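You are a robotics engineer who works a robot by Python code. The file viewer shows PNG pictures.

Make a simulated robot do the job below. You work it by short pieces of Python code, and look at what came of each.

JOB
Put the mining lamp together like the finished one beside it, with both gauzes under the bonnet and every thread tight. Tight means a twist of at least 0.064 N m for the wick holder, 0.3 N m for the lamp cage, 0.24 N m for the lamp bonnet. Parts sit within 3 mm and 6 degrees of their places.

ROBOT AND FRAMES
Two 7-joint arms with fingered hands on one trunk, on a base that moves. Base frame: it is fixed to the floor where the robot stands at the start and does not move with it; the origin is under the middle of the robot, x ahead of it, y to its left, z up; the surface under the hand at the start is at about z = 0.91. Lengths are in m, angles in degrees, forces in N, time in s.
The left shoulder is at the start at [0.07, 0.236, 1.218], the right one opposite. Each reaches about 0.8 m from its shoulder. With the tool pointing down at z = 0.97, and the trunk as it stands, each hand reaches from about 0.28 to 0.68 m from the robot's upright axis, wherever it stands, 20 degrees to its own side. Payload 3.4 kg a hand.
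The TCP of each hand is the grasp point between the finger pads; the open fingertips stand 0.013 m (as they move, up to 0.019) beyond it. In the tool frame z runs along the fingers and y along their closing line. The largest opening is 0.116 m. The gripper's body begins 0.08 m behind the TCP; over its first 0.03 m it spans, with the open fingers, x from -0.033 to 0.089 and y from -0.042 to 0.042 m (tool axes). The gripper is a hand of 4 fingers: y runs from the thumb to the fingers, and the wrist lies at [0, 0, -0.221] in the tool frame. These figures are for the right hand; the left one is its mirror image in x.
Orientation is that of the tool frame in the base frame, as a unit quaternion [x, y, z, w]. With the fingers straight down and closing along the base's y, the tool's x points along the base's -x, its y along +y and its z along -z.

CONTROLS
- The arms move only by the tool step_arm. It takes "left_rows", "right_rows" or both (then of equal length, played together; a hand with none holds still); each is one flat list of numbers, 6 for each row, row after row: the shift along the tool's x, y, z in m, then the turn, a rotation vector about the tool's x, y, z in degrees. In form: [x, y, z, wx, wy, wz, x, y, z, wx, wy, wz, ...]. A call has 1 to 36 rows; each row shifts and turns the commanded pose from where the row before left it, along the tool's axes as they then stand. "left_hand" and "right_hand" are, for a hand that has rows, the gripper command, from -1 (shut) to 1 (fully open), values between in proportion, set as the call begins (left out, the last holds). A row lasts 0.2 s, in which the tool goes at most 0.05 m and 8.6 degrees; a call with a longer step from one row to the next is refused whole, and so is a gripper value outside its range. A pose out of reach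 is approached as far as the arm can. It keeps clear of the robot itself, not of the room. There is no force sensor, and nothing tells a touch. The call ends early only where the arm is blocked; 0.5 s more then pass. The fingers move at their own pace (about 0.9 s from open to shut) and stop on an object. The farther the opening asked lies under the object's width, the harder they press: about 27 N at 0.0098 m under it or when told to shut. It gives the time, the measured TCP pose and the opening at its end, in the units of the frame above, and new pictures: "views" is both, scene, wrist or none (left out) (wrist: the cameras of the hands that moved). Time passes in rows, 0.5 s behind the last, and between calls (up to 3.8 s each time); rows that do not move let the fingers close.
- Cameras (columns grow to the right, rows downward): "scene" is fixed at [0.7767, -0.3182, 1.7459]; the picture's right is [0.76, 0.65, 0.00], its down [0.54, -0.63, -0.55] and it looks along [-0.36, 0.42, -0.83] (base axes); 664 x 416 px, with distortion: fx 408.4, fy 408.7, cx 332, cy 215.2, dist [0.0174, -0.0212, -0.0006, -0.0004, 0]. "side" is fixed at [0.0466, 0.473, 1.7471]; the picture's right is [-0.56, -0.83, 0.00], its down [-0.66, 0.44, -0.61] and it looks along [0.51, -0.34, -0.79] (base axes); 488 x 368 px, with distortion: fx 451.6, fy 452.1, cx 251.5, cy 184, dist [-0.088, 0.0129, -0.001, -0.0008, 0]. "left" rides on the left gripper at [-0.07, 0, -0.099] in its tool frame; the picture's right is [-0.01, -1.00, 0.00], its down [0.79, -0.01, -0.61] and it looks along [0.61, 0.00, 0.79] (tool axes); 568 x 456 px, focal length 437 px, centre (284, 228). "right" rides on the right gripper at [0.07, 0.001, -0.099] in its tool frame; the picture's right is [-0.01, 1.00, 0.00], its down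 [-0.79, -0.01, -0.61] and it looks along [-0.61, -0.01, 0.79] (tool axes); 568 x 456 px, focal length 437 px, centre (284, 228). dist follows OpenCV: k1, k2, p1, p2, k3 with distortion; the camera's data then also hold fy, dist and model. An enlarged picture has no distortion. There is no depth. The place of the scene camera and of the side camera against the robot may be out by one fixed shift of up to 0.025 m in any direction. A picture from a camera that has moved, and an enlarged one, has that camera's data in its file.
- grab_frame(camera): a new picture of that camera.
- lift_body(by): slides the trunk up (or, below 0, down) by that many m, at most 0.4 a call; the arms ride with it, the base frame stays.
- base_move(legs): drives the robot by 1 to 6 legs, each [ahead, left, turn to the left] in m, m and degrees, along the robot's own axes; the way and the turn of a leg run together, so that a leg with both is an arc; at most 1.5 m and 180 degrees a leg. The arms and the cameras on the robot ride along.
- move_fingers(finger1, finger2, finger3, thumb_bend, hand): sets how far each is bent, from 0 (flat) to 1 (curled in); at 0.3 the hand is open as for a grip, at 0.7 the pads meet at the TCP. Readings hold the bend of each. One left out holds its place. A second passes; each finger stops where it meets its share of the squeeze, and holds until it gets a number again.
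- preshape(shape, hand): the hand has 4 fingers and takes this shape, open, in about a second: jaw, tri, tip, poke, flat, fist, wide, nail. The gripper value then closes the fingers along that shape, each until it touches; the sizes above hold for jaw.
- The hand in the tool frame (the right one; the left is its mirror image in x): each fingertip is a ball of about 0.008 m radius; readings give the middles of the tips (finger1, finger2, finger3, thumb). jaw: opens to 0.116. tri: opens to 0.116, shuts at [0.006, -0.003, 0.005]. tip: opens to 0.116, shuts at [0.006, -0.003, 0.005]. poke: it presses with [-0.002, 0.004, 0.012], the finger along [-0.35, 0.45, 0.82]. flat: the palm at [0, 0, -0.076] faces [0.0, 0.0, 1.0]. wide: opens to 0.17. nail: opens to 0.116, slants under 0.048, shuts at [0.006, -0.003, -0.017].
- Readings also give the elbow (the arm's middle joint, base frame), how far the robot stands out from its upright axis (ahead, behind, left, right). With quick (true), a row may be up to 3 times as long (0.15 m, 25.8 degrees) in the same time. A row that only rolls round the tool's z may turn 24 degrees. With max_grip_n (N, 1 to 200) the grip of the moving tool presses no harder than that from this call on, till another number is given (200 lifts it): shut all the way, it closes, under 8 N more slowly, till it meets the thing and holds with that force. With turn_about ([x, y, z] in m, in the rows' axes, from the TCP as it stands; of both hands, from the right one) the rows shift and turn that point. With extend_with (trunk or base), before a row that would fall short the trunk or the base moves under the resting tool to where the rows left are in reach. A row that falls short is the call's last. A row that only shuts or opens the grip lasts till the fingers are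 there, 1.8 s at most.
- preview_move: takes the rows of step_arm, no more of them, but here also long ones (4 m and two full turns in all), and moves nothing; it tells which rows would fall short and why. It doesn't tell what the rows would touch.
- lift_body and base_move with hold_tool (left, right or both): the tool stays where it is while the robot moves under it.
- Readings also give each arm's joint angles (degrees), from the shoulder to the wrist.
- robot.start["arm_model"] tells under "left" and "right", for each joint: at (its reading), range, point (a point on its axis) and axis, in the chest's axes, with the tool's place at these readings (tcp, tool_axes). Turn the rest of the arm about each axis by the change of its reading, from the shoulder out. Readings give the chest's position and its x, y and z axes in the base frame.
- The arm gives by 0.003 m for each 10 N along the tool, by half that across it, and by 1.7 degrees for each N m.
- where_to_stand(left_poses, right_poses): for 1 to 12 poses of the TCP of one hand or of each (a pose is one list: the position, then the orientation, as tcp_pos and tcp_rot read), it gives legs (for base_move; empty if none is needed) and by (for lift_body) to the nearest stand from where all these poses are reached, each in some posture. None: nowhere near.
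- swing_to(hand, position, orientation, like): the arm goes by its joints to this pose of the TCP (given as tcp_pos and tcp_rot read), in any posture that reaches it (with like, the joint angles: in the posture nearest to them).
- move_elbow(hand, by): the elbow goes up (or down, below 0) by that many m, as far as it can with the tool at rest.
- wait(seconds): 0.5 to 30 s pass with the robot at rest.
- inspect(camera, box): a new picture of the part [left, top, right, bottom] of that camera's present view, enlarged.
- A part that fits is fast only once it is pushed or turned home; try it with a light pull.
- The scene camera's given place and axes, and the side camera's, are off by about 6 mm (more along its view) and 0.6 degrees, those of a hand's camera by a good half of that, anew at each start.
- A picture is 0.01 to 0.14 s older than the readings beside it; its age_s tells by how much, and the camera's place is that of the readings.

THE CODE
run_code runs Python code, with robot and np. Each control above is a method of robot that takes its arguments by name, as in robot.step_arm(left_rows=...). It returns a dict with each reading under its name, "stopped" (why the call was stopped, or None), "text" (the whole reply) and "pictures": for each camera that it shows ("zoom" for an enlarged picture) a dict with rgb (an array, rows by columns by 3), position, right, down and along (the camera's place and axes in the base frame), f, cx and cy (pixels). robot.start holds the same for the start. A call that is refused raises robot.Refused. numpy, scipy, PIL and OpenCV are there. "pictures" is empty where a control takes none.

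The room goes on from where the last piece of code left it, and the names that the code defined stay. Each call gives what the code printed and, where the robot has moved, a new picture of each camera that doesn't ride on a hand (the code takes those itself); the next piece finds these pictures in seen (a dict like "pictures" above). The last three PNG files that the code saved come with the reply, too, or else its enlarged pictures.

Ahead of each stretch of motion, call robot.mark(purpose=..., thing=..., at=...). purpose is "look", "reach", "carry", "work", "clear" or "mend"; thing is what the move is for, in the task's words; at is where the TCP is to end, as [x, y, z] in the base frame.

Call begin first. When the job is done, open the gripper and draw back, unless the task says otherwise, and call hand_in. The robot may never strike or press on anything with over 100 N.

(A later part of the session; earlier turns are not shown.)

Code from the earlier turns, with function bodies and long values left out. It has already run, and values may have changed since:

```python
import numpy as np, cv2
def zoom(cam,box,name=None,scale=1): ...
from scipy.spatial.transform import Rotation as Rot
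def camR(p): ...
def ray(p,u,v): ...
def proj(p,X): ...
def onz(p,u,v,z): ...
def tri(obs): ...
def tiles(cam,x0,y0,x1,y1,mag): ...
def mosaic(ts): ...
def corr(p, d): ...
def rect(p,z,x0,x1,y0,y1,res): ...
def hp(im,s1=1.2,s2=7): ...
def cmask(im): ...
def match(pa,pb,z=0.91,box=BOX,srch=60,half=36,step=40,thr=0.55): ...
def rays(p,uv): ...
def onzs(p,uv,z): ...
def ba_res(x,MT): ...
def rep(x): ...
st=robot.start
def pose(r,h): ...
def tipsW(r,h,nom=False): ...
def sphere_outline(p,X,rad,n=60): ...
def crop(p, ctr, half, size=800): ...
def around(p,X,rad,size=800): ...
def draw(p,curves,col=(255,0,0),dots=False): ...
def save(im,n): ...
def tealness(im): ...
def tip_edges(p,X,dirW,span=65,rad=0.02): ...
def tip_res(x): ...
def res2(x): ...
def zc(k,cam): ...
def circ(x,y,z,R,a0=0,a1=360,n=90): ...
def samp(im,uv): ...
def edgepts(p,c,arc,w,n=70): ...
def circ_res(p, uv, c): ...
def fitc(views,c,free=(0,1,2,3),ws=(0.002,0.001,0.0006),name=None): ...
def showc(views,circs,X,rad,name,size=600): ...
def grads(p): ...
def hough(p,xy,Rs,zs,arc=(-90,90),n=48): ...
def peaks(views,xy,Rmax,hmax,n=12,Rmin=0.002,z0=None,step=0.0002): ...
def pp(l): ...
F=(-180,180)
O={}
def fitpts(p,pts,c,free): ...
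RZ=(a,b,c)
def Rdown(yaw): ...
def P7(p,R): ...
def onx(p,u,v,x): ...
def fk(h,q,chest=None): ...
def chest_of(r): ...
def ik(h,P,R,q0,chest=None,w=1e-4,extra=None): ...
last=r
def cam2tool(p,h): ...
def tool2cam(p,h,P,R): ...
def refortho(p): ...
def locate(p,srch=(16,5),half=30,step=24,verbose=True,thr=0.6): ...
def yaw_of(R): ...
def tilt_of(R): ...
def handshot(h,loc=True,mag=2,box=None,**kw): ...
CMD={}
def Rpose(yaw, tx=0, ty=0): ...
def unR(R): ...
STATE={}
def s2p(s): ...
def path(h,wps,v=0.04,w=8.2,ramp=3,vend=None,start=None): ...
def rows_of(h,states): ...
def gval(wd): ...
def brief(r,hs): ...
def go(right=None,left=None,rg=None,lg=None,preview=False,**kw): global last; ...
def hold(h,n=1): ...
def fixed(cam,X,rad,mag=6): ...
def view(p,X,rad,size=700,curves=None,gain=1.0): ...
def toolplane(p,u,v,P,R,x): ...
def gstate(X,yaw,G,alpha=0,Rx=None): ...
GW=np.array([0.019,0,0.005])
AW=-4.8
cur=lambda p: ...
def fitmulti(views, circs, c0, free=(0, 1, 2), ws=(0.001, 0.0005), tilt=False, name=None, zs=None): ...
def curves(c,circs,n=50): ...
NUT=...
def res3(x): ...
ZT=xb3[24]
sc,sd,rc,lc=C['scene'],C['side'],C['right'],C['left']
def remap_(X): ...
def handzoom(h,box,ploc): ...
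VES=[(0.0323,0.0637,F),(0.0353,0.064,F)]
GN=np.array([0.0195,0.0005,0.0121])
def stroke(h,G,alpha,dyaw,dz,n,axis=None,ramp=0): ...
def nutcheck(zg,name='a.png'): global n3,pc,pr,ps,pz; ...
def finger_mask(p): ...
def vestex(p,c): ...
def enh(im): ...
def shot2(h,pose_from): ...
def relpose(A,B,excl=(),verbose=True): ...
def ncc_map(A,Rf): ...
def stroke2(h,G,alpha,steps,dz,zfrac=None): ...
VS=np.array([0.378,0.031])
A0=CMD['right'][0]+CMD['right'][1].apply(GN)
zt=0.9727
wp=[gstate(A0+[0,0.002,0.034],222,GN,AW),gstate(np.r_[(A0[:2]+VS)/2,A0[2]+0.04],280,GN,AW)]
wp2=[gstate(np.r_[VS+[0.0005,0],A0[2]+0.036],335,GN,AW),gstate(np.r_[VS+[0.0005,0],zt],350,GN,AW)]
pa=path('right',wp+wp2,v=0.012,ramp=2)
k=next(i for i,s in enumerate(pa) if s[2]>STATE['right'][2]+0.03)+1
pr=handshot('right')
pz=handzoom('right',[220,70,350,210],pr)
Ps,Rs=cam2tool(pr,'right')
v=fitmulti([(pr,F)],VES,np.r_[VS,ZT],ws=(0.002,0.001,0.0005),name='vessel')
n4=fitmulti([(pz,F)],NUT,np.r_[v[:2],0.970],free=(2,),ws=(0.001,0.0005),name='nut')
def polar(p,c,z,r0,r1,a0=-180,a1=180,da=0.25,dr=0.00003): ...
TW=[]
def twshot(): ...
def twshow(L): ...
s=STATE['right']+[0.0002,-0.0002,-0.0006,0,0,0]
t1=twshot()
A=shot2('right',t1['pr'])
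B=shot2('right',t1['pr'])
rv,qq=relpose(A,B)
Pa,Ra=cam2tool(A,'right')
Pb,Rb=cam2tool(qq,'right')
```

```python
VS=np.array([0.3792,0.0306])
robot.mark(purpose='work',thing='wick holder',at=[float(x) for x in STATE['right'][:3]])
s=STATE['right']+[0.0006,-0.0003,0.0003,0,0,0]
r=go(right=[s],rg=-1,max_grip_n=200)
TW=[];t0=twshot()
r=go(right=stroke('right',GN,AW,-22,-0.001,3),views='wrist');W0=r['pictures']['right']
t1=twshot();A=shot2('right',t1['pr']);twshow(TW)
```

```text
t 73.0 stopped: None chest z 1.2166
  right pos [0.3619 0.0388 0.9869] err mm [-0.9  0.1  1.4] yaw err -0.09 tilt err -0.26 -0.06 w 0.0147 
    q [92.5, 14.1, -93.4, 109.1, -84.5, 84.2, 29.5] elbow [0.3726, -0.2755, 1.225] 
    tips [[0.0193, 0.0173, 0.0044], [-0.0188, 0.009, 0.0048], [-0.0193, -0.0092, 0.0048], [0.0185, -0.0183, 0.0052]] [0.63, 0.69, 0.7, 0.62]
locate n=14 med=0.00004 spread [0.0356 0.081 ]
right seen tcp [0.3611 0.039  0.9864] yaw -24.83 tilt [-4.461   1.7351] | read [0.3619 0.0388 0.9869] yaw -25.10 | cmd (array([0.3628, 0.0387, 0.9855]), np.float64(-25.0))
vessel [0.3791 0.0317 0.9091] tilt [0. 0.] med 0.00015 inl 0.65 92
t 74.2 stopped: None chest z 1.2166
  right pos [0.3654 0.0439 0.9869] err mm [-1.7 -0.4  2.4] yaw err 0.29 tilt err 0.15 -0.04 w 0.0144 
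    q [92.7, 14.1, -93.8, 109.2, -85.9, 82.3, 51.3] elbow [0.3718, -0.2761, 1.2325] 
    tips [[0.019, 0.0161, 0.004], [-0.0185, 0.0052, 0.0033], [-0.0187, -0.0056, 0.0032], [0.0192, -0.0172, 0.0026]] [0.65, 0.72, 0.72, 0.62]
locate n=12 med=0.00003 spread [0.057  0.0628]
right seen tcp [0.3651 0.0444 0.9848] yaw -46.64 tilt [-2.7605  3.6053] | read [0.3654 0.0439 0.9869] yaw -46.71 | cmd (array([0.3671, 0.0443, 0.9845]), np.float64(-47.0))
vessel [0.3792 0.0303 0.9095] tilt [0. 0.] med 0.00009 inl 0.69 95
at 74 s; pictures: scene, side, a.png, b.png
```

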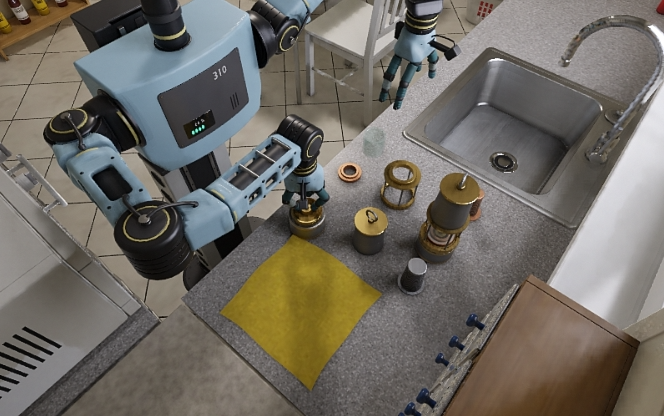

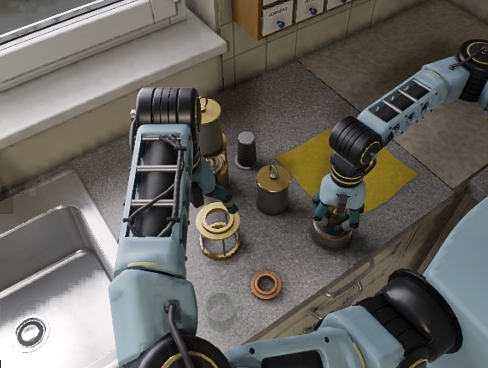

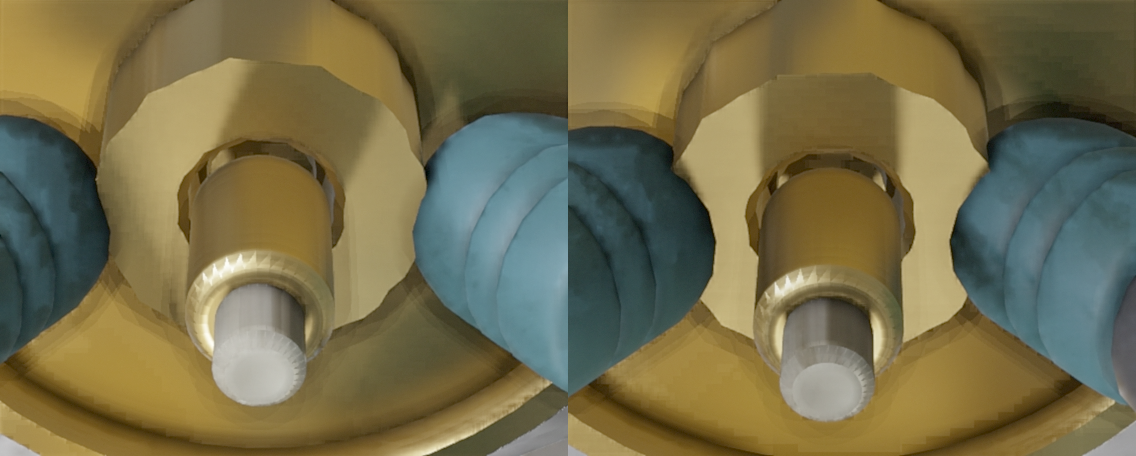

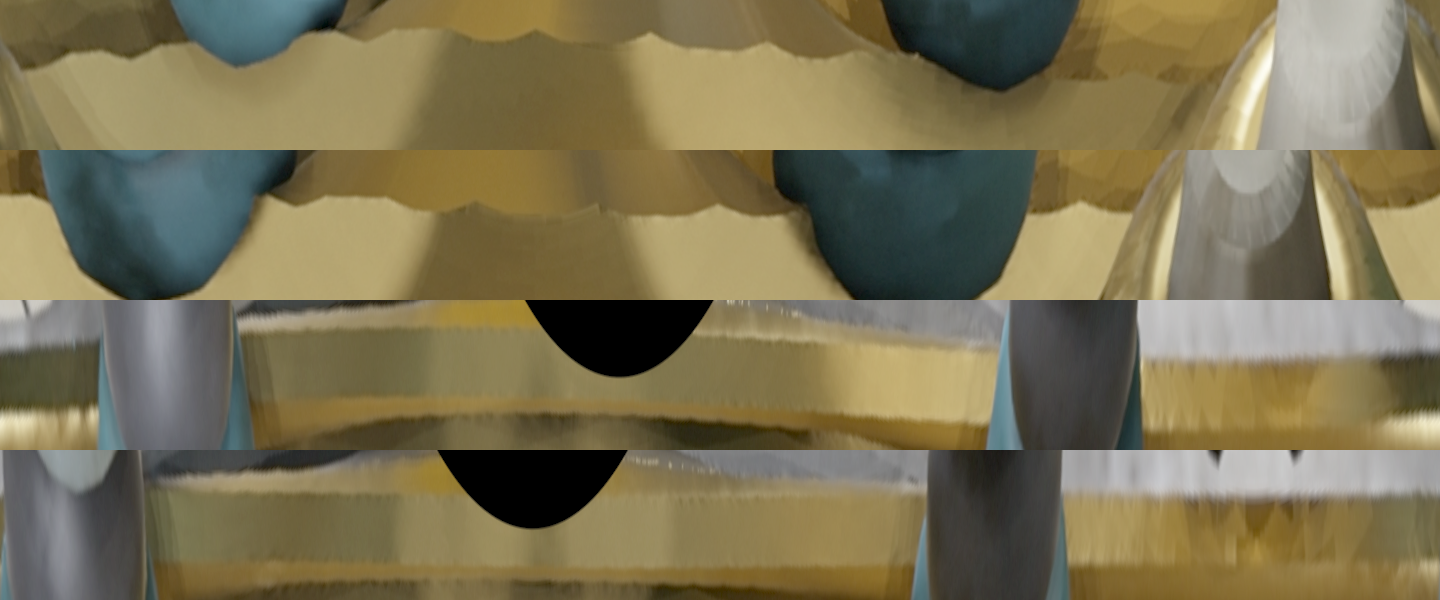

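```python
robot.mark(purpose='clear',thing='wick holder',at=[float(x) for x in STATE['right'][:3]+[0,0,0.05]])
r=go(right=hold('right',1),rg=gval(0.036))
B=shot2('right',t1['pr']);rv,qq=relpose(A,B)
Pa,Ra=cam2tool(A,'right');Pb,Rb=cam2tool(qq,'right');print('tcp shift in tool mm',Ra.inv().apply(Pb-Pa)*1e3,'torque est',-rv[2]/1.7)
t2=twshot()
def facets(p,c,z,R_,w=0.0006,orders=(24,32,36,40,48,56,64)):
    uv=edgepts(p,(c[0],c[1],z,R_),F,w,n=720);P=onzs(p,uv,z);a=np.arctan2(P[:,1]-c[1],P[:,0]-c[0]);rr=np.linalg.norm(P[:,:2]-c[:2],axis=1)
    B_=np.c_[np.ones(len(a)),np.cos(a),np.sin(a),np.cos(2*a),np.sin(2*a)];k=np.ones(len(a),bool)
    for it in range(6):
        co=np.linalg.lstsq(B_[k],rr[k],rcond=None)[0];e=rr-B_@co;k=abs(e)<0.00015
    out=[]
    for m in orders:
        zc_=np.mean(e[k]*np.exp(1j*m*a[k]))*2;out.append('%d: %.0fum @%.1f'%(m,abs(zc_)*1e6,np.degrees(np.angle(zc_))/m))
    print(k.sum(),'  '.join(out))
for t in TW:
    vv=fitmulti([(t['pv'],F)],VES,np.r_[VS,ZT+0.0002],free=(0,1),ws=(0.001,0.0005))
    facets(t['pv'],vv,ZT+0.064,0.0353)
```

```text
t 75.7 stopped: None chest z 1.2166
  right pos [0.3669 0.045  0.9852] err mm [-0.2  0.7  0.7] yaw err 0.03 tilt err 0.05 0.01 w 0.0359 
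    q [92.7, 14.1, -93.8, 109.1, -85.8, 82.3, 51.5] elbow [0.3718, -0.2761, 1.2325] 
    tips [[0.0186, 0.0282, 0.0042], [-0.0198, 0.0259, 0.0045], [-0.0185, -0.0261, 0.0053], [0.0177, -0.026, 0.0053]] [0.56, 0.58, 0.58, 0.58]
n 528 turn about x,y,z deg [-0.1221  0.231  -0.1872] +-0.011 cam shift mm [ 1.0776  0.7674 -0.1929] res px 0.19
tcp shift in tool mm [ 0.0724 -1.1312  0.1055] torque est 0.11014051467166829
locate n=9 med=0.00003 spread [0.0578 0.0584]
right seen tcp [0.3656 0.0453 0.9846] yaw -46.86 tilt [-2.7125  3.3179] | read [0.3669 0.045  0.9852] yaw -46.97 | cmd (array([0.3671, 0.0443, 0.9845]), np.float64(-47.0))
vessel [0.3789 0.0305 0.9093] tilt [0. 0.] med 0.00008 inl 0.69 98
439 24: 7um @7.2  32: 0um @1.2  36: 6um @1.2  40: 4um @-2.4  48: 26um @1.5  56: 1um @-0.6  64: 1um @0.4
395 24: 7um @6.8  32: 4um @3.1  36: 6um @-0.3  40: 6um @-4.1  48: 27um @1.4  56: 3um @1.7  64: 6um @-1.0
415 24: 3um @2.2  32: 2um @2.1  36: 13um @3.8  40: 14um @-4.3  48: 28um @1.7  56: 7um @0.6  64: 6um @-1.8
at 76 s; pictures: scene, side, 437_zoom.png, 439_zoom.png, 440_zoom.png
```

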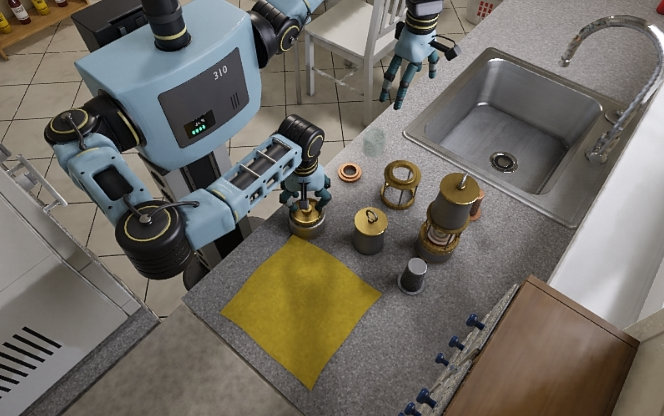

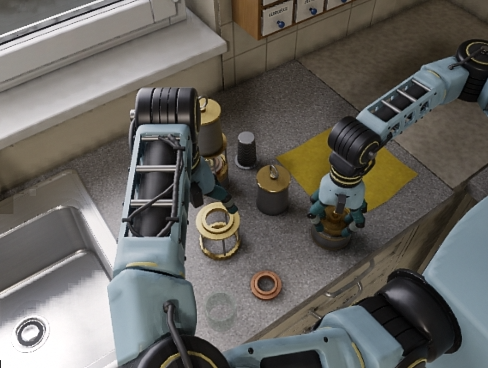

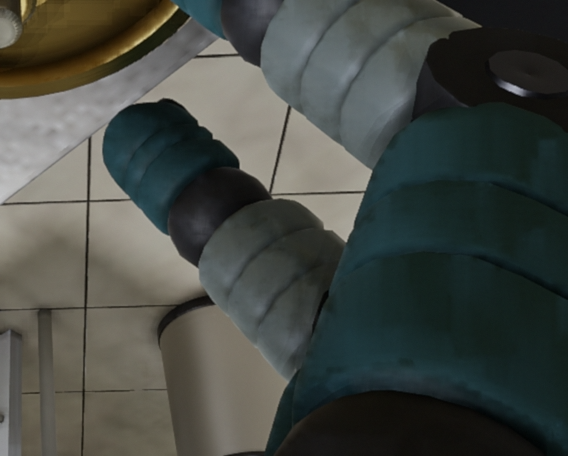

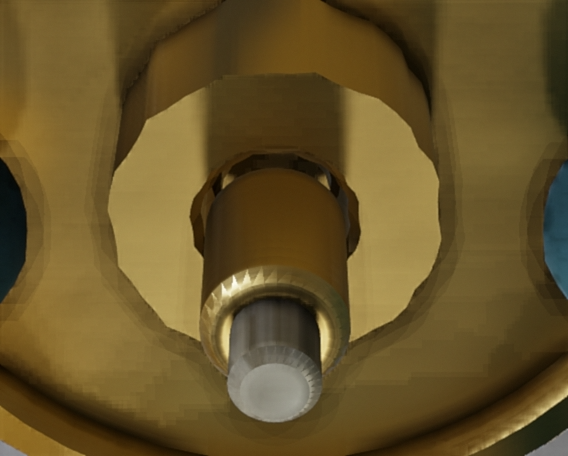

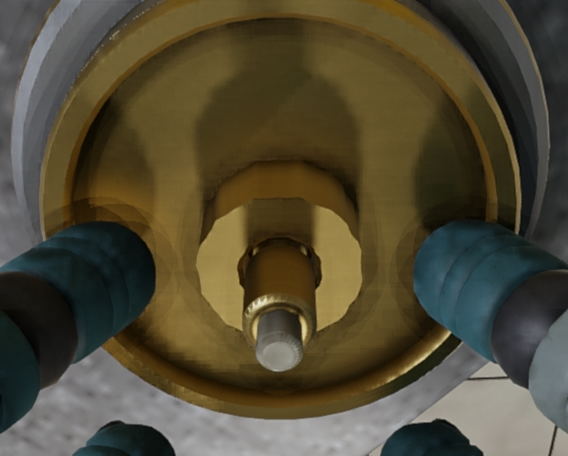

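```python
fl=fitc([(sc,(120,240)),(sd,(120,240)),(rc,(140,220))],(*O['stud'][:2],ZT+0.060,0.0322),free=(2,),ws=(0.001,0.0005),name='floor')
VS=np.array([0.3792,0.0304])
Ps,Rs=cam2tool(t2['pr'],'right');off_=Ps+Rs.apply(GW)-np.r_[t2['v'][:2],0.97];print('pinch - nut',off_*1e3)
robot.mark(purpose='work',thing='wick holder',at=[float(x) for x in STATE['right'][:3]])
s=STATE['right']+[-off_[0]*0.7,-off_[1]*0.7,0.001,0,0,0]
r=go(right=[s,s,s,s],rg=-1)
TW=[];t0=twshot()
r=go(right=stroke('right',GN,AW,-19,-0.0006,3))
t1=twshot();A=shot2('right',t1['pr']);twshow(TW)
```

```text
floor [0.3708 0.0652 0.9689 0.0322] h=0.0591 med 0.00011 [29, 52, 49]
pinch - nut [-0.5779  1.278   8.1776]
t 78.0 stopped: None chest z 1.2196
  right pos [0.3661 0.0423 0.9864] err mm [-1.4 -1.1  0.9] yaw err -0.07 tilt err 0.01 -0.09 w 0.0152 
    q [92.7, 14.5, -94.6, 109.3, -85.9, 81.6, 51.3] elbow [0.3734, -0.2786, 1.2303] 
    tips [[0.0187, 0.0151, 0.0047], [-0.0189, 0.0054, 0.0028], [-0.0191, -0.0052, 0.0041], [0.0187, -0.0177, 0.0033]] [0.65, 0.72, 0.72, 0.61]
locate n=13 med=0.00002 spread [0.0585 0.0624]
right seen tcp [0.3652 0.0428 0.9852] yaw -46.88 tilt [-3.0763  3.4483] | read [0.3661 0.0423 0.9864] yaw -47.08 | cmd (array([0.3675, 0.0434, 0.9855]), np.float64(-47.0))
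vessel [0.3795 0.0305 0.9095] tilt [0. 0.] med 0.00010 inl 0.64 95
t 79.6 stopped: None chest z 1.2201
  right pos [0.3721 0.0454 0.9863] err mm [-0.6 -1.2  1.4] yaw err 0.02 tilt err -0.29 -0.06 w 0.0152 
    q [93.1, 14.4, -94.9, 109.2, -86.9, 80.6, 70.3] elbow [0.3736, -0.2761, 1.2316] 
    tips [[0.0192, 0.0142, 0.0052], [-0.0189, 0.0054, 0.0028], [-0.0189, -0.0047, 0.0028], [0.0187, -0.0177, 0.0033]] [0.66, 0.72, 0.72, 0.61]
locate n=21 med=0.00005 spread [0.0618 0.093 ]
right seen tcp [0.3713 0.0458 0.9851] yaw -65.83 tilt [-2.0781  4.3364] | read [0.3721 0.0454 0.9863] yaw -65.99 | cmd (array([0.3727, 0.0466, 0.9849]), np.float64(-66.0))
vessel [0.3781 0.0304 0.91  ] tilt [0. 0.] med 0.00021 inl 0.49 70
at 80 s; pictures: scene, side, a.png, b.png
```

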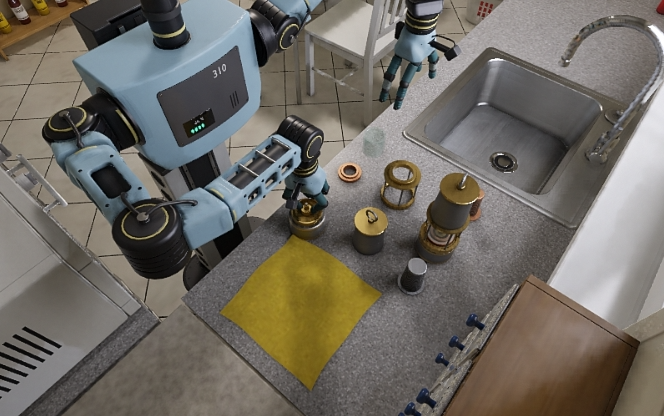

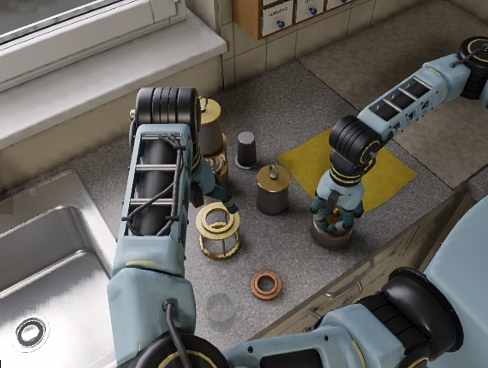

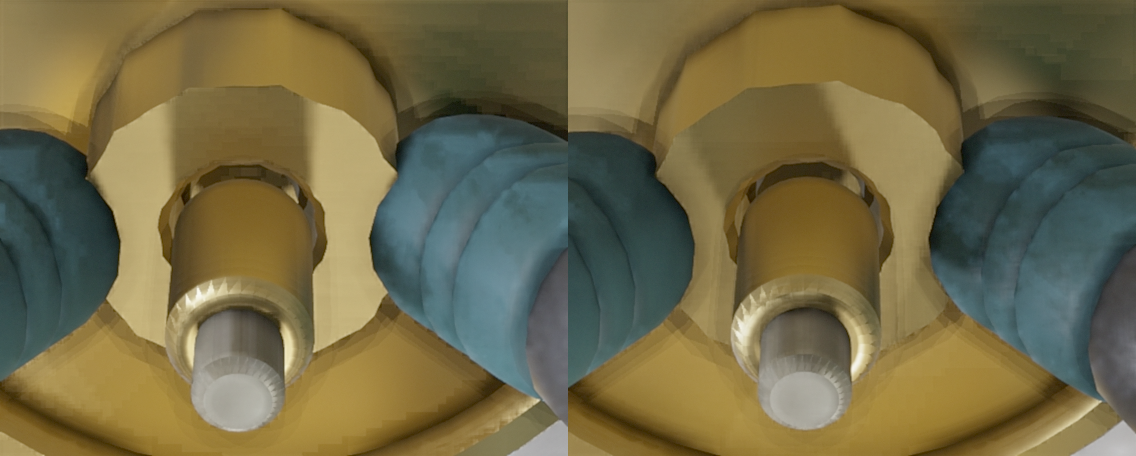

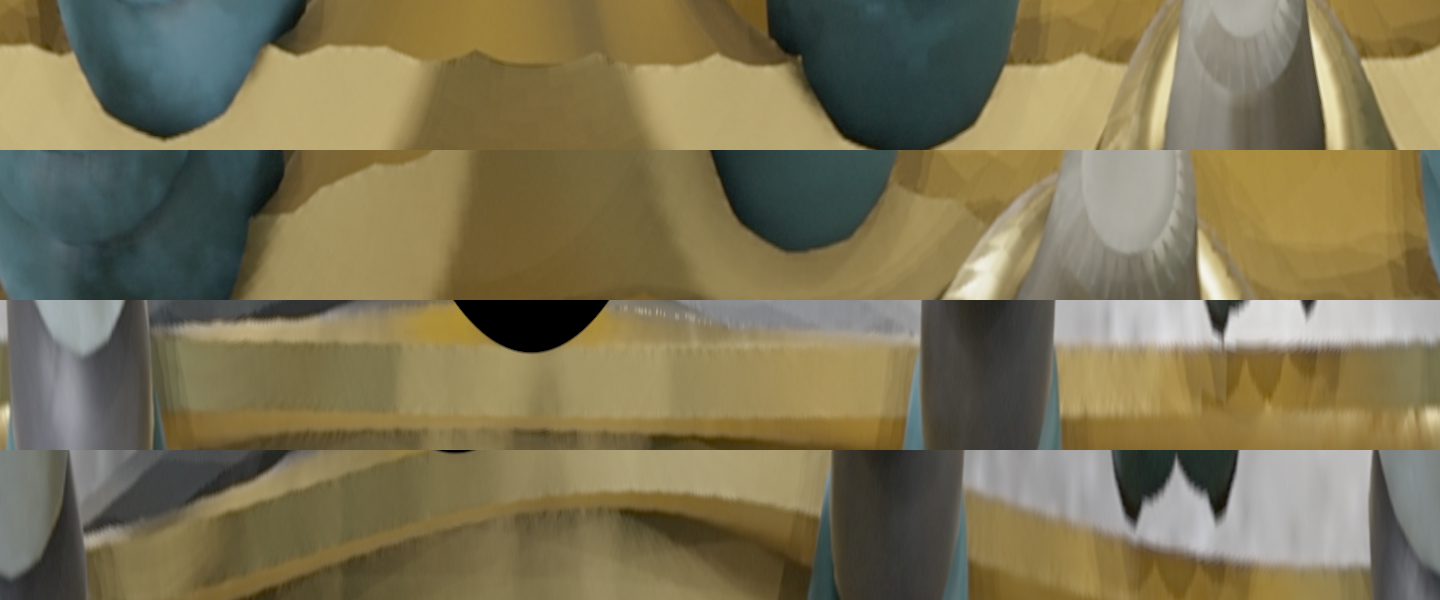

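```python
Ps,Rs=cam2tool(t1['pr'],'right');g=Ps+Rs.apply([0.0185,-0.002,0.0135])
vv=fitmulti([(t1['pv'],F)],VES,np.r_[g[:2],ZT],free=(0,1),ws=(0.0012,0.001,0.0005),name='vessel after')
vv=fitmulti([(t1['pv'],F)],VES,vv,ws=(0.0005,0.0004),name='vessel after');t1['v']=vv
for t in TW: facets(t['pv'],t['v'],t['v'][2]+0.064,0.0353)
twshow(TW)
ps=fixed('side',np.r_[VS,0.96],0.055);pc=fixed('scene',np.r_[VS,0.96],0.055)
save(np.hstack([view(p,np.r_[VS,0.955],0.06,700,curves(vv,VES+[(0.0436,0,F)]),gain=1.3)[1] for p in(ps,pc)]),'c.png')
```

```text
vessel after [0.3809 0.0294 0.9098] tilt [0. 0.] med 0.00016 inl 0.56 107
vessel after [0.3809 0.0294 0.9095] tilt [0. 0.] med 0.00008 inl 0.71 94
425 24: 10um @4.1  32: 3um @-3.3  36: 12um @2.5  40: 7um @-1.5  48: 25um @1.7  56: 0um @0.6  64: 3um @1.5
428 24: 4um @-3.0  32: 6um @-5.5  36: 4um @-1.6  40: 6um @0.8  48: 23um @0.2  56: 5um @0.0  64: 5um @0.7
at 80 s; pictures: a.png, b.png, c.png
```

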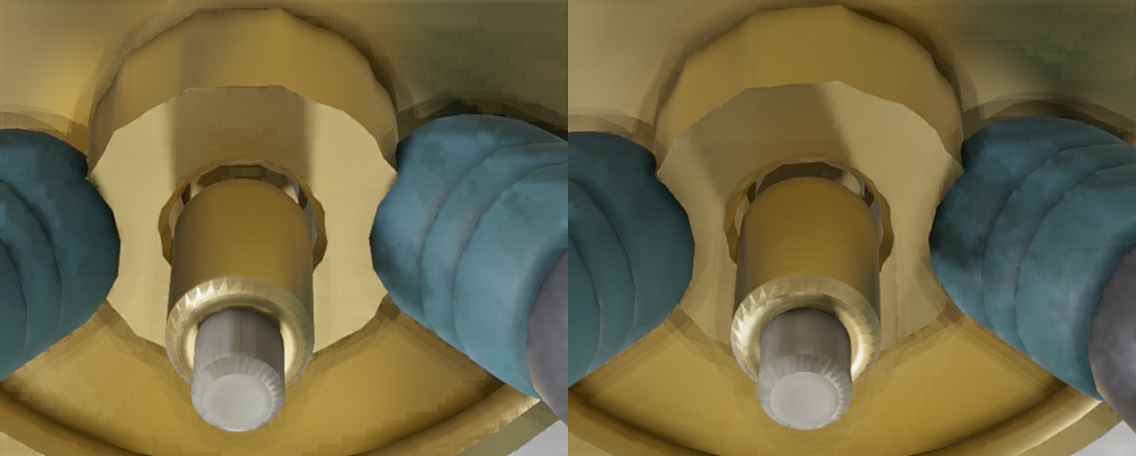

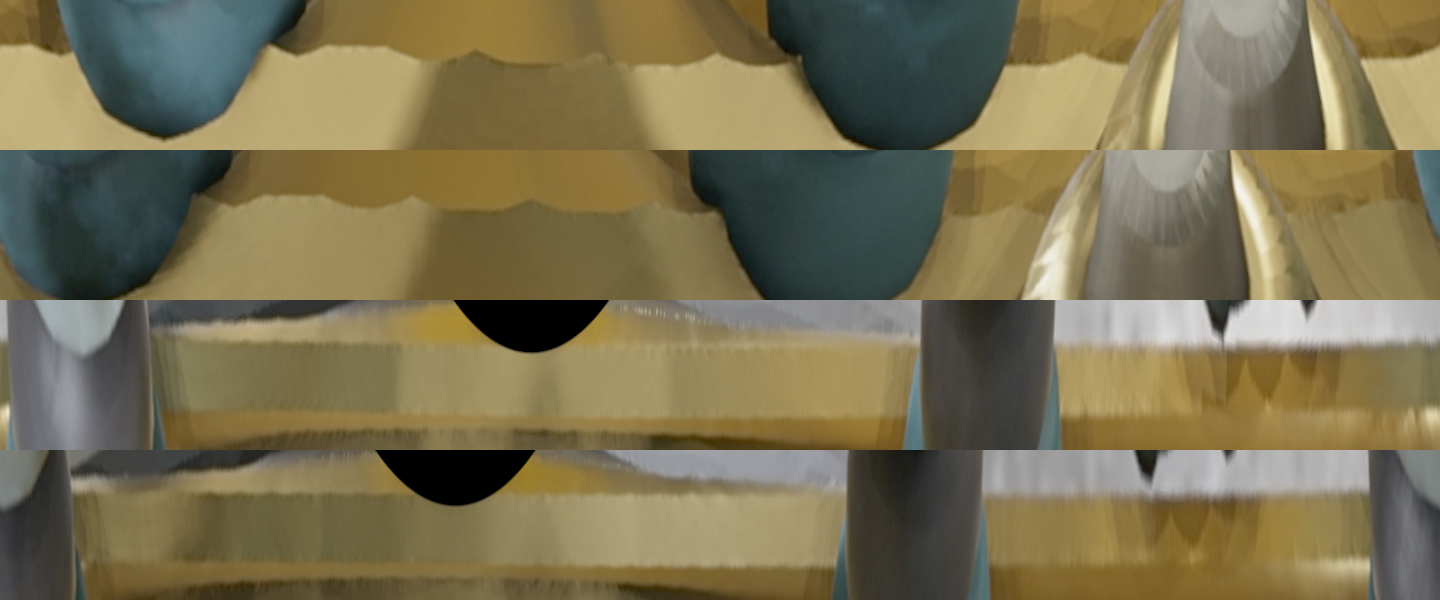

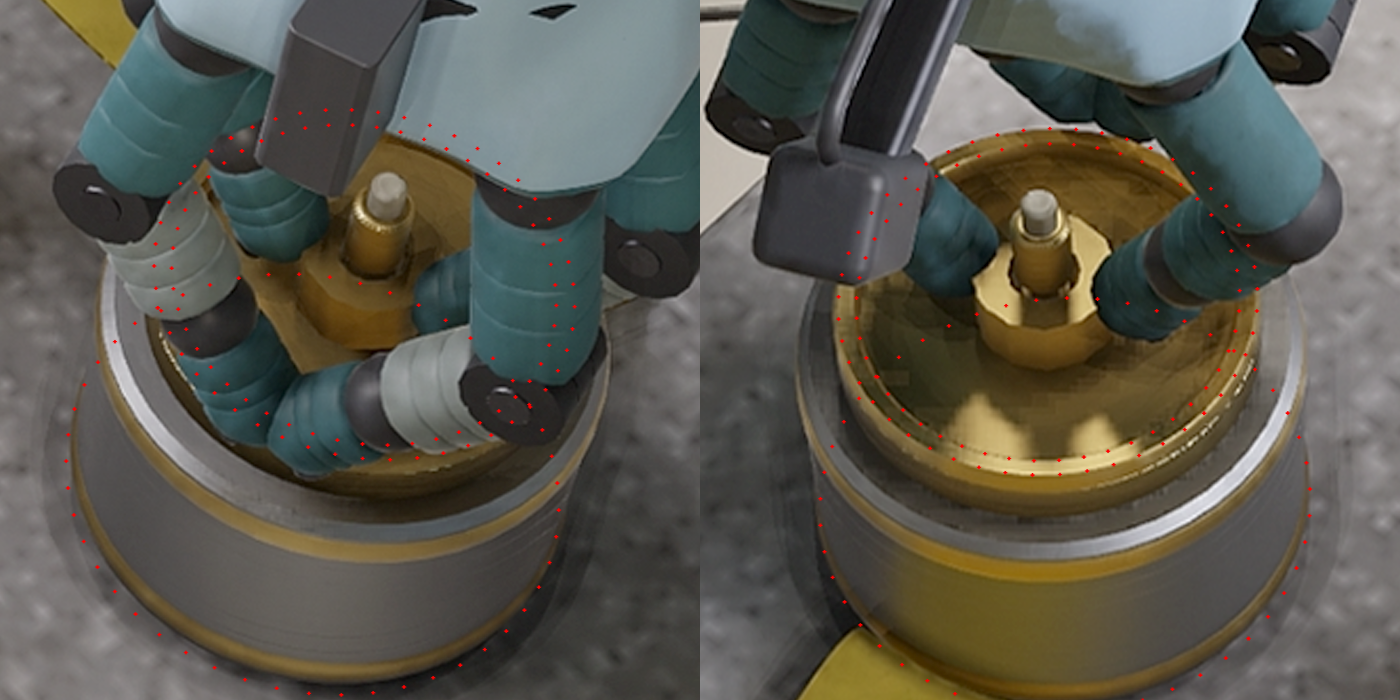

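```python
VS=np.array([0.3809,0.0294])
P_,R_=cam2tool(t1['pr'],'right');p_=t1['pr']
print('knuckles at 0.04:',toolplane(p_,25,450,P_,R_,0.019),toolplane(p_,1090,412,P_,R_,0.030),'dip',toolplane(p_,275,345,P_,R_,0.019))
# finger and camera housing in the tool frame, from the two fixed cameras
qa=view(ps,np.r_[VS,0.955],0.06,700)[0];qb=view(pc,np.r_[VS,0.955],0.06,700)[0]
print('knuckle',toolplane(qa,102,205,P_,R_,-0.030),toolplane(qa,510,402,P_,R_,-0.030),toolplane(qb,1290-700,205,P_,R_,0.019))
P0,R0=pose(st,'right');a,b,c=RZ
for n,us,uc in(('cam low corner',(843,221),(292*2.0,92*2.0)),):
    pass
ps2=fixed('side',P_+R_.apply([0.04,0,-0.1]),0.08);pc2=fixed('scene',P_+R_.apply([0.04,0,-0.1]),0.08)
def boxc(lo,hi,P,R,Rl=None,c0=None):
    pts=[];lo=np.array(lo);hi=np.array(hi)
    for ax in range(3):
        o=[i for i in range(3) if i!=ax]
        for s1_ in(0,1):
            for s2_ in (0,1):
                L=np.zeros((8,3));L[:,ax]=np.linspace(lo[ax],hi[ax],8);L[:,o[0]]=(lo,hi)[s1_][o[0]];L[:,o[1]]=(lo,hi)[s2_][o[1]]
                if Rl is not None: L=c0+L@Rl.T
                pts.append(P+R.apply(L))
    return pts
cb=boxc([0.05,-0.016,-0.125],[0.089,0.016,-0.088],P_,R_)
save(np.hstack([view(p,P_+R_.apply([0.04,0,-0.1]),0.08,800,cb,gain=1.3)[1] for p in(ps2,pc2)]),'a.png')
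def Rhold(theta,az=90):
    # tool z toward azimuth az, theta below level, tool x up
    return Rot.from_rotvec([0,0,np.radians(az-90)])*Rot.from_rotvec([np.radians(90-theta),0,0])*Rdown(90)
GH=np.array([-0.019,0,0.005])
def ovend(p): return np.linalg.norm(np.maximum(0,[p[0]-0.255,-0.35-p[1],p[2]-1.205]))
for lift in(0,0.08,0.15):
  for az in (90,75):
    ch=(np.array([0.0337,0.0,1.218+lift]),np.eye(3));Rh=Rhold(5,az);Ph=np.array([0.381,0.029,ZT+0.033])-Rh.apply(GH)
    for ey in(-0.25,-0.29,-0.33,-0.37):
        q,e1,e2,pts=ik('right',Ph,Rh,np.array([90,15,-150,100,-30,-40,-120.]),ch,extra=lambda q,pts:[(pts[3][1]-ey)*3])
        seg=np.r_[np.linspace(pts[1],pts[3],10),np.linspace(pts[3],pts[5],10)]
        print(lift,az,np.round(q),'%.4f'%e1,'elbow',pts[3],'oven %.3f'%min(ovend(p) for p in seg))
```

```text
knuckles at 0.04: [ 0.019  -0.0565 -0.0338] [ 0.03   0.047 -0.044] dip [ 0.019  -0.0359 -0.012 ]
knuckle [-0.03   -0.0352 -0.0421] [-0.03    0.0353 -0.043 ] [ 0.019  -0.0468 -0.0378]
0 90 [  95.   36. -144.  113. -120.  -43.  -84.] 0.0001 elbow [ 0.3324 -0.3862  1.2136] oven 0.010
0 90 [  95.   36. -144.  113. -120.  -43.  -84.] 0.0001 elbow [ 0.3324 -0.3862  1.2136] oven 0.010
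0 90 [  95.   36. -144.  113. -120.  -43.  -84.] 0.0001 elbow [ 0.3323 -0.3862  1.2136] oven 0.010
0 90 [  95.   36. -144.  113. -120.  -43.  -84.] 0.0000 elbow [ 0.3323 -0.3863  1.2137] oven 0.010
0 75 [  91.   40. -144.  123.  -92.  -42. -113.] 0.0002 elbow [ 0.3229 -0.3991  1.2005] oven 0.001
0 75 [  91.   40. -144.  123.  -92.  -42. -113.] 0.0001 elbow [ 0.3228 -0.3992  1.2005] oven 0.001
0 75 [  91.   40. -144.  123.  -92.  -42. -113.] 0.0001 elbow [ 0.3228 -0.3992  1.2005] oven 0.001
0 75 [  91.   40. -144.  123.  -92.  -42. -113.] 0.0000 elbow [ 0.3228 -0.3993  1.2005] oven 0.001
0.08 90 [  81.   29. -144.   97. -121.  -50.  -86.] 0.0001 elbow [ 0.3414 -0.3564  1.2369] oven 0.053
0.08 90 [  81.   29. -144.   97. -121.  -50.  -86.] 0.0001 elbow [ 0.3414 -0.3564  1.2369] oven 0.053
0.08 90 [  81.   29. -144.   97. -121.  -50.  -86.] 0.0000 elbow [ 0.3414 -0.3565  1.2369] oven 0.053
0.08 90 [  78.   33. -139.   97. -127.  -47.  -83.] 0.0000 elbow [ 0.3311 -0.3699  1.226 ] oven 0.045
0.08 75 [  78.   32. -144.  107.  -97.  -50. -111.] 0.0001 elbow [ 0.3318 -0.3688  1.2261] oven 0.045
0.08 75 [  78.   32. -144.  107.  -97.  -50. -111.] 0.0001 elbow [ 0.3318 -0.3688  1.2261] oven 0.045
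0.08 75 [  78.   32. -144.  107.  -97.  -50. -111.] 0.0000 elbow [ 0.3317 -0.3689  1.2261] oven 0.045
0.08 75 [  78.   32. -144.  107.  -98.  -49. -110.] 0.0000 elbow [ 0.3309 -0.37    1.2254] oven 0.044
0.15 90 [  69.   22. -144.   80. -122.  -57.  -85.] 0.0001 elbow [ 0.3353 -0.3248  1.2534] oven 0.079
0.15 90 [  69.   22. -144.   80. -122.  -57.  -85.] 0.0000 elbow [ 0.3353 -0.3248  1.2534] oven 0.079
0.15 90 [  68.   23. -142.   80. -125.  -56.  -84.] 0.0000 elbow [ 0.3318 -0.3299  1.2503] oven 0.076
0.15 90 [  53.   34. -115.   80. -155.  -45.  -69.] 0.0000 elbow [ 0.285  -0.3697  1.212 ] oven 0.027
0.15 75 [  67.   25. -144.   90. -101.  -56. -106.] 0.0001 elbow [ 0.3267 -0.3375  1.2466] oven 0.068
0.15 75 [  67.   25. -144.   90. -101.  -56. -106.] 0.0000 elbow [ 0.3267 -0.3376  1.2466] oven 0.068
0.15 75 [  67.   25. -144.   90. -101.  -56. -106.] 0.0000 elbow [ 0.3267 -0.3376  1.2466] oven 0.068
0.15 75 [  57.   34. -129.   90. -116.  -45. -101.] 0.0000 elbow [ 0.2943 -0.3699  1.2238] oven 0.039
at 80 s; pictures: a.png
```

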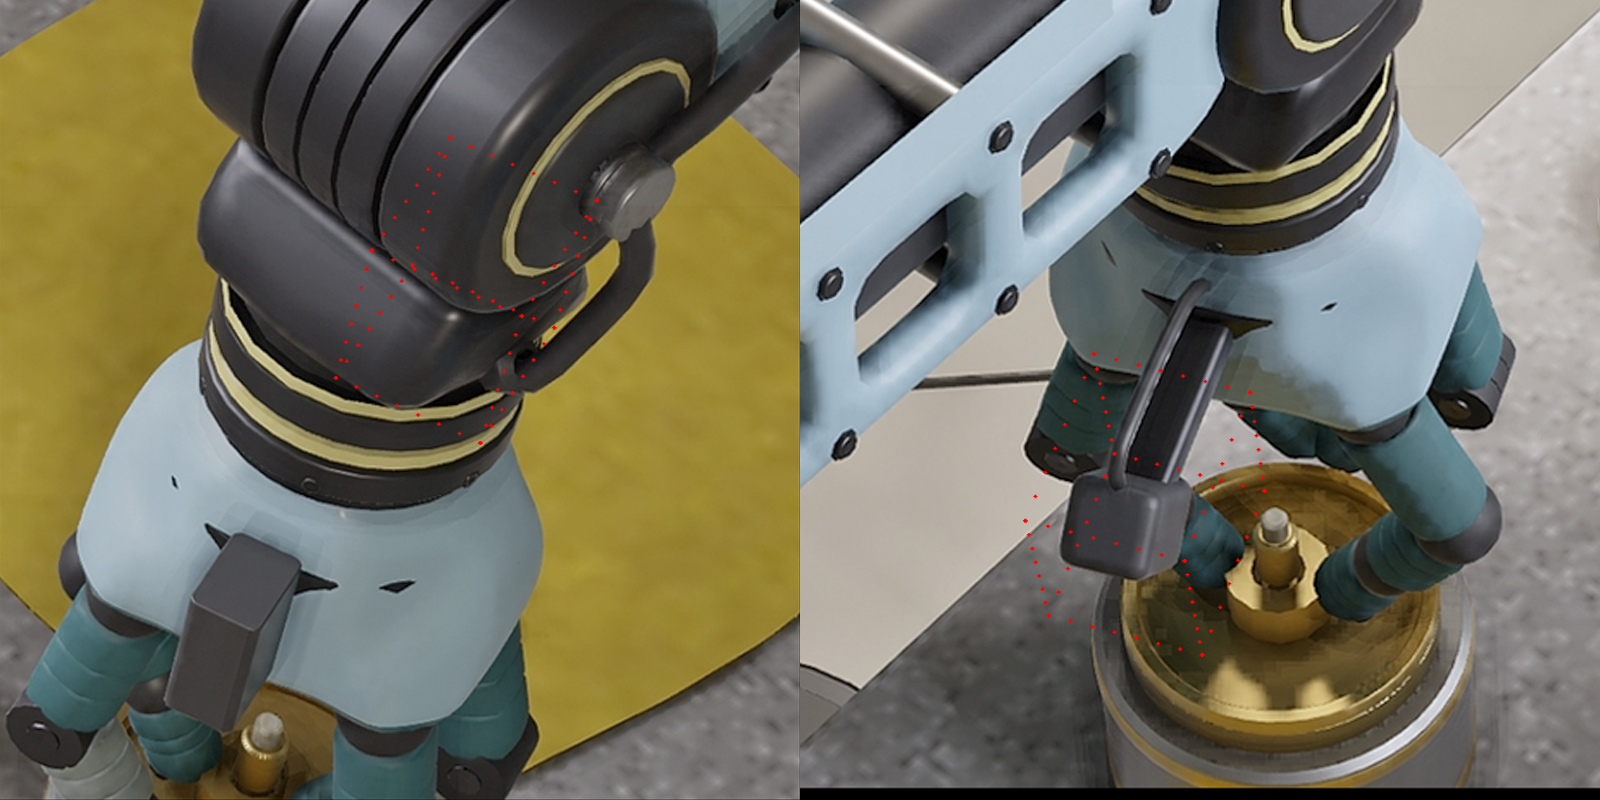

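```python
for lift in(0.06,0.10,0.14):
  for az in (100,110,120,130):
   for th in (6,):
    ch=(np.array([0.0337,0.0,1.218+lift]),np.eye(3));Rh=Rhold(th,az);Ph=np.array([0.375,0.05,ZT+0.033])-Rh.apply(GH)
    for q3 in(-140,-125):
        q,e1,e2,pts=ik('right',Ph,Rh,np.array([80,25,-140,90,-130,-45,-70.]),ch,extra=lambda q,pts:[(q[2]-q3)*0.01])
        seg=np.r_[np.linspace(pts[1],pts[3],10),np.linspace(pts[3],pts[5],10)]
        print(lift,az,np.round(q),'%.4f'%e1,'elbow',pts[3],'oven %.3f'%min(ovend(p) for p in seg))
qf=view(ps2,P_+R_.apply([0.04,0,-0.1]),0.08,800)[0]
for uv in((167,705),(222,730),(192,600),(245,625)):
    o,dd=ray(qf,*uv);o=R_.inv().apply(o-P_);dd=R_.inv().apply(dd)
    print([np.round(o+dd*(y-o[1])/dd[1],3) for y in(-0.006,0.006)],np.round(dd,2))
b=RZ[1]
for uv in((710,130),(716,95)):
    o,dd=ray(b,uv[0]/2,uv[1]/2);o=R0.inv().apply(o-P0);dd=R0.inv().apply(dd);print('fin',[np.round(o+dd*(y-o[1])/dd[1],3) for y in(-0.006,0.006)])
```

```text
0.06 100 [  83.   27. -140.   95. -135.  -49.  -72.] 0.0000 elbow [ 0.3497 -0.3436  1.2275] oven 0.041
0.06 100 [  73.   35. -125.   95. -154.  -43.  -60.] 0.0000 elbow [ 0.3249 -0.3735  1.194 ] oven 0.017
0.06 110 [  84.   21. -140.   86. -145.  -57.  -61.] 0.0000 elbow [ 0.3583 -0.3205  1.2271] oven 0.043
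0.06 110 [  76.   28. -127.   86. -161.  -53.  -52.] 0.0000 elbow [ 0.3411 -0.3465  1.1995] oven 0.022
0.06 120 [  83.   15. -140.   75. -152.  -68.  -54.] 0.0000 elbow [ 0.3646 -0.2923  1.2217] oven 0.042
0.06 120 [  79.   19. -132.   75. -161.  -66.  -49.] 0.0000 elbow [ 0.3574 -0.3076  1.2073] oven 0.031
0.06 130 [  80.    9. -140.   63. -158.  -79.  -49.] 0.0000 elbow [ 0.3667 -0.2598  1.2104] oven 0.035
0.06 130 [  79.   10. -137.   63. -161.  -78.  -48.] 0.0000 elbow [ 0.365  -0.2652  1.2057] oven 0.033
0.1 100 [  77.   23. -140.   86. -135.  -52.  -73.] 0.0000 elbow [ 0.3479 -0.3282  1.2373] oven 0.060
0.1 100 [  68.   31. -125.   86. -154.  -46.  -62.] 0.0000 elbow [ 0.3236 -0.3566  1.2087] oven 0.034
0.1 110 [  77.   18. -140.   76. -146.  -60.  -63.] 0.0000 elbow [ 0.3545 -0.3051  1.2352] oven 0.060
0.1 110 [  70.   24. -127.   76. -161.  -57.  -54.] 0.0000 elbow [ 0.3381 -0.3287  1.2124] oven 0.043
0.1 120 [  75.   12. -140.   65. -153.  -71.  -55.] 0.0000 elbow [ 0.3578 -0.2765  1.2274] oven 0.055
0.1 120 [  72.   15. -133.   65. -161.  -69.  -52.] 0.0000 elbow [ 0.3517 -0.2886  1.2169] oven 0.047
0.1 130 [  72.    5. -140.   51. -159.  -83.  -50.] 0.0000 elbow [ 0.355  -0.2419  1.2125] oven 0.045
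0.1 130 [  71.    5. -138.   51. -161.  -83.  -49.] 0.0000 elbow [ 0.3541 -0.2443  1.2105] oven 0.044
0.14 100 [  70.   19. -140.   76. -136.  -56.  -73.] 0.0000 elbow [ 0.3415 -0.3103  1.2461] oven 0.074
0.14 100 [  62.   26. -125.   76. -154.  -51.  -64.] 0.0000 elbow [ 0.3191 -0.3363  1.2226] oven 0.050
0.14 110 [  69.   14. -140.   65. -146.  -64.  -63.] 0.0000 elbow [ 0.3453 -0.2866  1.2415] oven 0.072
0.14 110 [  63.   19. -127.   65. -161.  -61.  -56.] 0.0000 elbow [ 0.3309 -0.3067  1.2237] oven 0.055
0.14 120 [  67.    8. -140.   52. -154.  -75.  -56.] 0.0000 elbow [ 0.3439 -0.2558  1.2301] oven 0.064
0.14 120 [  65.   10. -134.   52. -161.  -74.  -53.] 0.0000 elbow [ 0.3393 -0.2643  1.2232] oven 0.058
0.14 130 [  61.   -1. -140.   31. -161.  -90.  -50.] 0.0000 elbow [ 0.3288 -0.2122  1.2059] oven 0.042
0.14 130 [  61.   -1. -140.   31. -161.  -90.  -49.] 0.0000 elbow [ 0.3287 -0.2125  1.2057] oven 0.042
[array([-0.053, -0.006, -0.094]), array([-0.099,  0.006, -0.151])] [ 0.63 -0.16  0.76]
[array([-0.005, -0.006, -0.036]), array([-0.055,  0.006, -0.098])] [ 0.63 -0.15  0.76]
[array([-0.055, -0.006, -0.127]), array([-0.101,  0.006, -0.18 ])] [ 0.64 -0.17  0.75]
[array([-0.01 , -0.006, -0.075]), array([-0.06 ,  0.006, -0.133])] [ 0.65 -0.15  0.75]
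fin [array([-0.06 , -0.006, -0.083]), array([-0.05 ,  0.006, -0.093])]
fin [array([-0.063, -0.006, -0.113]), array([-0.053,  0.006, -0.123])]
at 80 s; pictures: none, as the robot has not moved
```

```python
def ovend(p):
    d1=np.linalg.norm(np.maximum(0,[p[0]-0.255,p[1]+0.355,p[2]-1.205]))
    d2=np.linalg.norm(np.maximum(0,[p[0]-0.19,p[1]+0.315,p[2]-1.19]))
    return min(d1,d2)
def armclear(pts):
    seg=np.r_[np.linspace(pts[1],pts[3],10),np.linspace(pts[3],pts[5],10)];return min(ovend(p) for p in seg)
for lift in(0.0,0.06,0.10):
  for az in (90,100,110):
    ch=(np.array([0.0337,0.0,1.218+lift]),np.eye(3));Rh=Rhold(8,az);Ph=np.array([0.378,0.04,ZT+0.035])-Rh.apply(GH)
    for q3 in(-140,-125):
        q,e1,e2,pts=ik('right',Ph,Rh,np.array([80,25,-140,90,-130,-45,-70.]),ch,extra=lambda q,pts:[(q[2]-q3)*0.01])
        print(lift,az,np.round(q),'%.4f'%e1,'elbow',pts[3],'oven %.3f'%armclear(pts))
ql=np.array(last['left_joint angles']);print(ql,last['left_elbow'])
for lift in(0.06,0.10):
    ch=(np.array([0.0337,0.0,1.218+lift]),np.eye(3))
    for n,X,R_ in(('nut',[0.372,0.08,0.986],Rdown(180)),('ring',[0.3555,0.2196,0.925],Rdown(180)),('cu',[0.6546,0.3211,0.985],Rpose(180,8,0)),('steel',[0.6576,0.0676,0.992],Rpose(180,10,-4)),('top',[0.372,0.062,1.235],Rdown(180)),('cage',[0.4947,0.2431,1.0],Rdown(180))):
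        q,e1,e2,pts=ik('left',np.array(X),R_,ql,ch);print(lift,n,np.round(q),'%.4f'%e1,pts[3])
```

```text
0.0 90 [  94.   38. -140.  115. -121.  -36.  -83.] 0.0000 elbow [ 0.3297 -0.3901  1.2121] oven 0.018
0.0 90 [  82.   46. -125.  115. -141.  -27.  -69.] 0.0000 elbow [ 0.3032 -0.4182  1.1721] oven 0.000
0.0 100 [  95.   33. -140.  107. -137.  -43.  -66.] 0.0000 elbow [ 0.3408 -0.3722  1.2178] oven 0.031
0.0 100 [  84.   42. -125.  107. -158.  -37.  -51.] 0.0000 elbow [ 0.3181 -0.4015  1.1779] oven 0.008
0.0 110 [  95.   28. -140.   98. -147.  -53.  -56.] 0.0000 elbow [ 0.3529 -0.348   1.2197] oven 0.047
0.0 110 [  88.   34. -129.   98. -161.  -49.  -46.] 0.0000 elbow [ 0.3392 -0.3723  1.1904] oven 0.028
0.06 90 [  84.   33. -140.  104. -122.  -41.  -85.] 0.0000 elbow [ 0.3373 -0.3703  1.2311] oven 0.049
0.06 90 [  73.   41. -125.  104. -142.  -33.  -73.] 0.0000 elbow [ 0.3083 -0.3991  1.197 ] oven 0.012
0.06 100 [  85.   29. -140.   96. -137.  -47.  -70.] 0.0000 elbow [ 0.347  -0.3529  1.2351] oven 0.061
0.06 100 [  75.   37. -125.   96. -157.  -41.  -57.] 0.0000 elbow [ 0.3222 -0.382   1.2013] oven 0.023
0.06 110 [  85.   23. -140.   87. -147.  -56.  -60.] 0.0000 elbow [ 0.3567 -0.3294  1.2349] oven 0.073
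0.06 110 [  79.   29. -129.   87. -161.  -53.  -51.] 0.0000 elbow [ 0.342  -0.352   1.2112] oven 0.049
0.1 90 [  77.   29. -140.   96. -123.  -44.  -86.] 0.0000 elbow [ 0.3382 -0.3547  1.2429] oven 0.068
0.1 90 [  67.   37. -125.   96. -142.  -37.  -75.] 0.0000 elbow [ 0.3093 -0.3833  1.2131] oven 0.033
0.1 100 [  78.   25. -140.   88. -137.  -50.  -72.] 0.0000 elbow [ 0.3468 -0.3376  1.2455] oven 0.078
0.1 100 [  69.   33. -125.   88. -157.  -45.  -60.] 0.0000 elbow [ 0.3222 -0.3656  1.2163] oven 0.042
0.1 110 [  78.   20. -140.   79. -148.  -59.  -61.] 0.0000 elbow [ 0.3544 -0.3143  1.2435] oven 0.091
0.1 110 [  72.   26. -129.   79. -161.  -56.  -54.] 0.0000 elbow [ 0.3402 -0.3352  1.2234] oven 0.066
[-11.3 118.   30.1 112.1 121.9 -94.1 123.6] [0.1538, 0.4724, 1.3524]
0.06 nut [-63. 144.  51. 127.  98. -57. 169.] 0.0290 [0.318  0.3772 1.3696]
0.06 ring [-63. 128.  31. 132.  77. -52. 166.] 0.0000 [0.2733 0.44   1.3404]
0.06 cu [-63. 144.  30.  75. 124. -47. 108.] 0.0341 [0.3169 0.3838 1.3613]
0.06 steel [-63. 144.  48.  98. 102. -44. 144.] 0.1118 [0.318  0.378  1.3684]
0.06 top [-52. 144.  85. 116. 125. -91. 169.] 0.0114 [0.2903 0.3722 1.4232]
0.06 cage [-55. 139.  34. 105. 112. -55. 134.] 0.0000 [0.292  0.4016 1.3851]
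0.1 nut [-63. 144.  45. 128.  94. -50. 169.] 0.0450 [0.3179 0.3791 1.4068]
0.1 ring [-63. 141.  21. 127.  78. -37. 169.] 0.0063 [0.3077 0.3995 1.3946]
0.1 cu [-63. 144.  25.  79. 124. -40. 110.] 0.0512 [0.3163 0.3854 1.3998]
0.1 steel [-63. 144.  44. 100. 100. -38. 145.] 0.1284 [0.3179 0.3792 1.4066]
0.1 top [-53. 144.  80. 119. 122. -85. 169.] 0.0103 [0.2934 0.3725 1.4588]
0.1 cage [-61. 141.  33. 103. 109. -51. 135.] 0.0000 [0.3062 0.3954 1.4065]
at 80 s; pictures: none, as the robot has not moved
```

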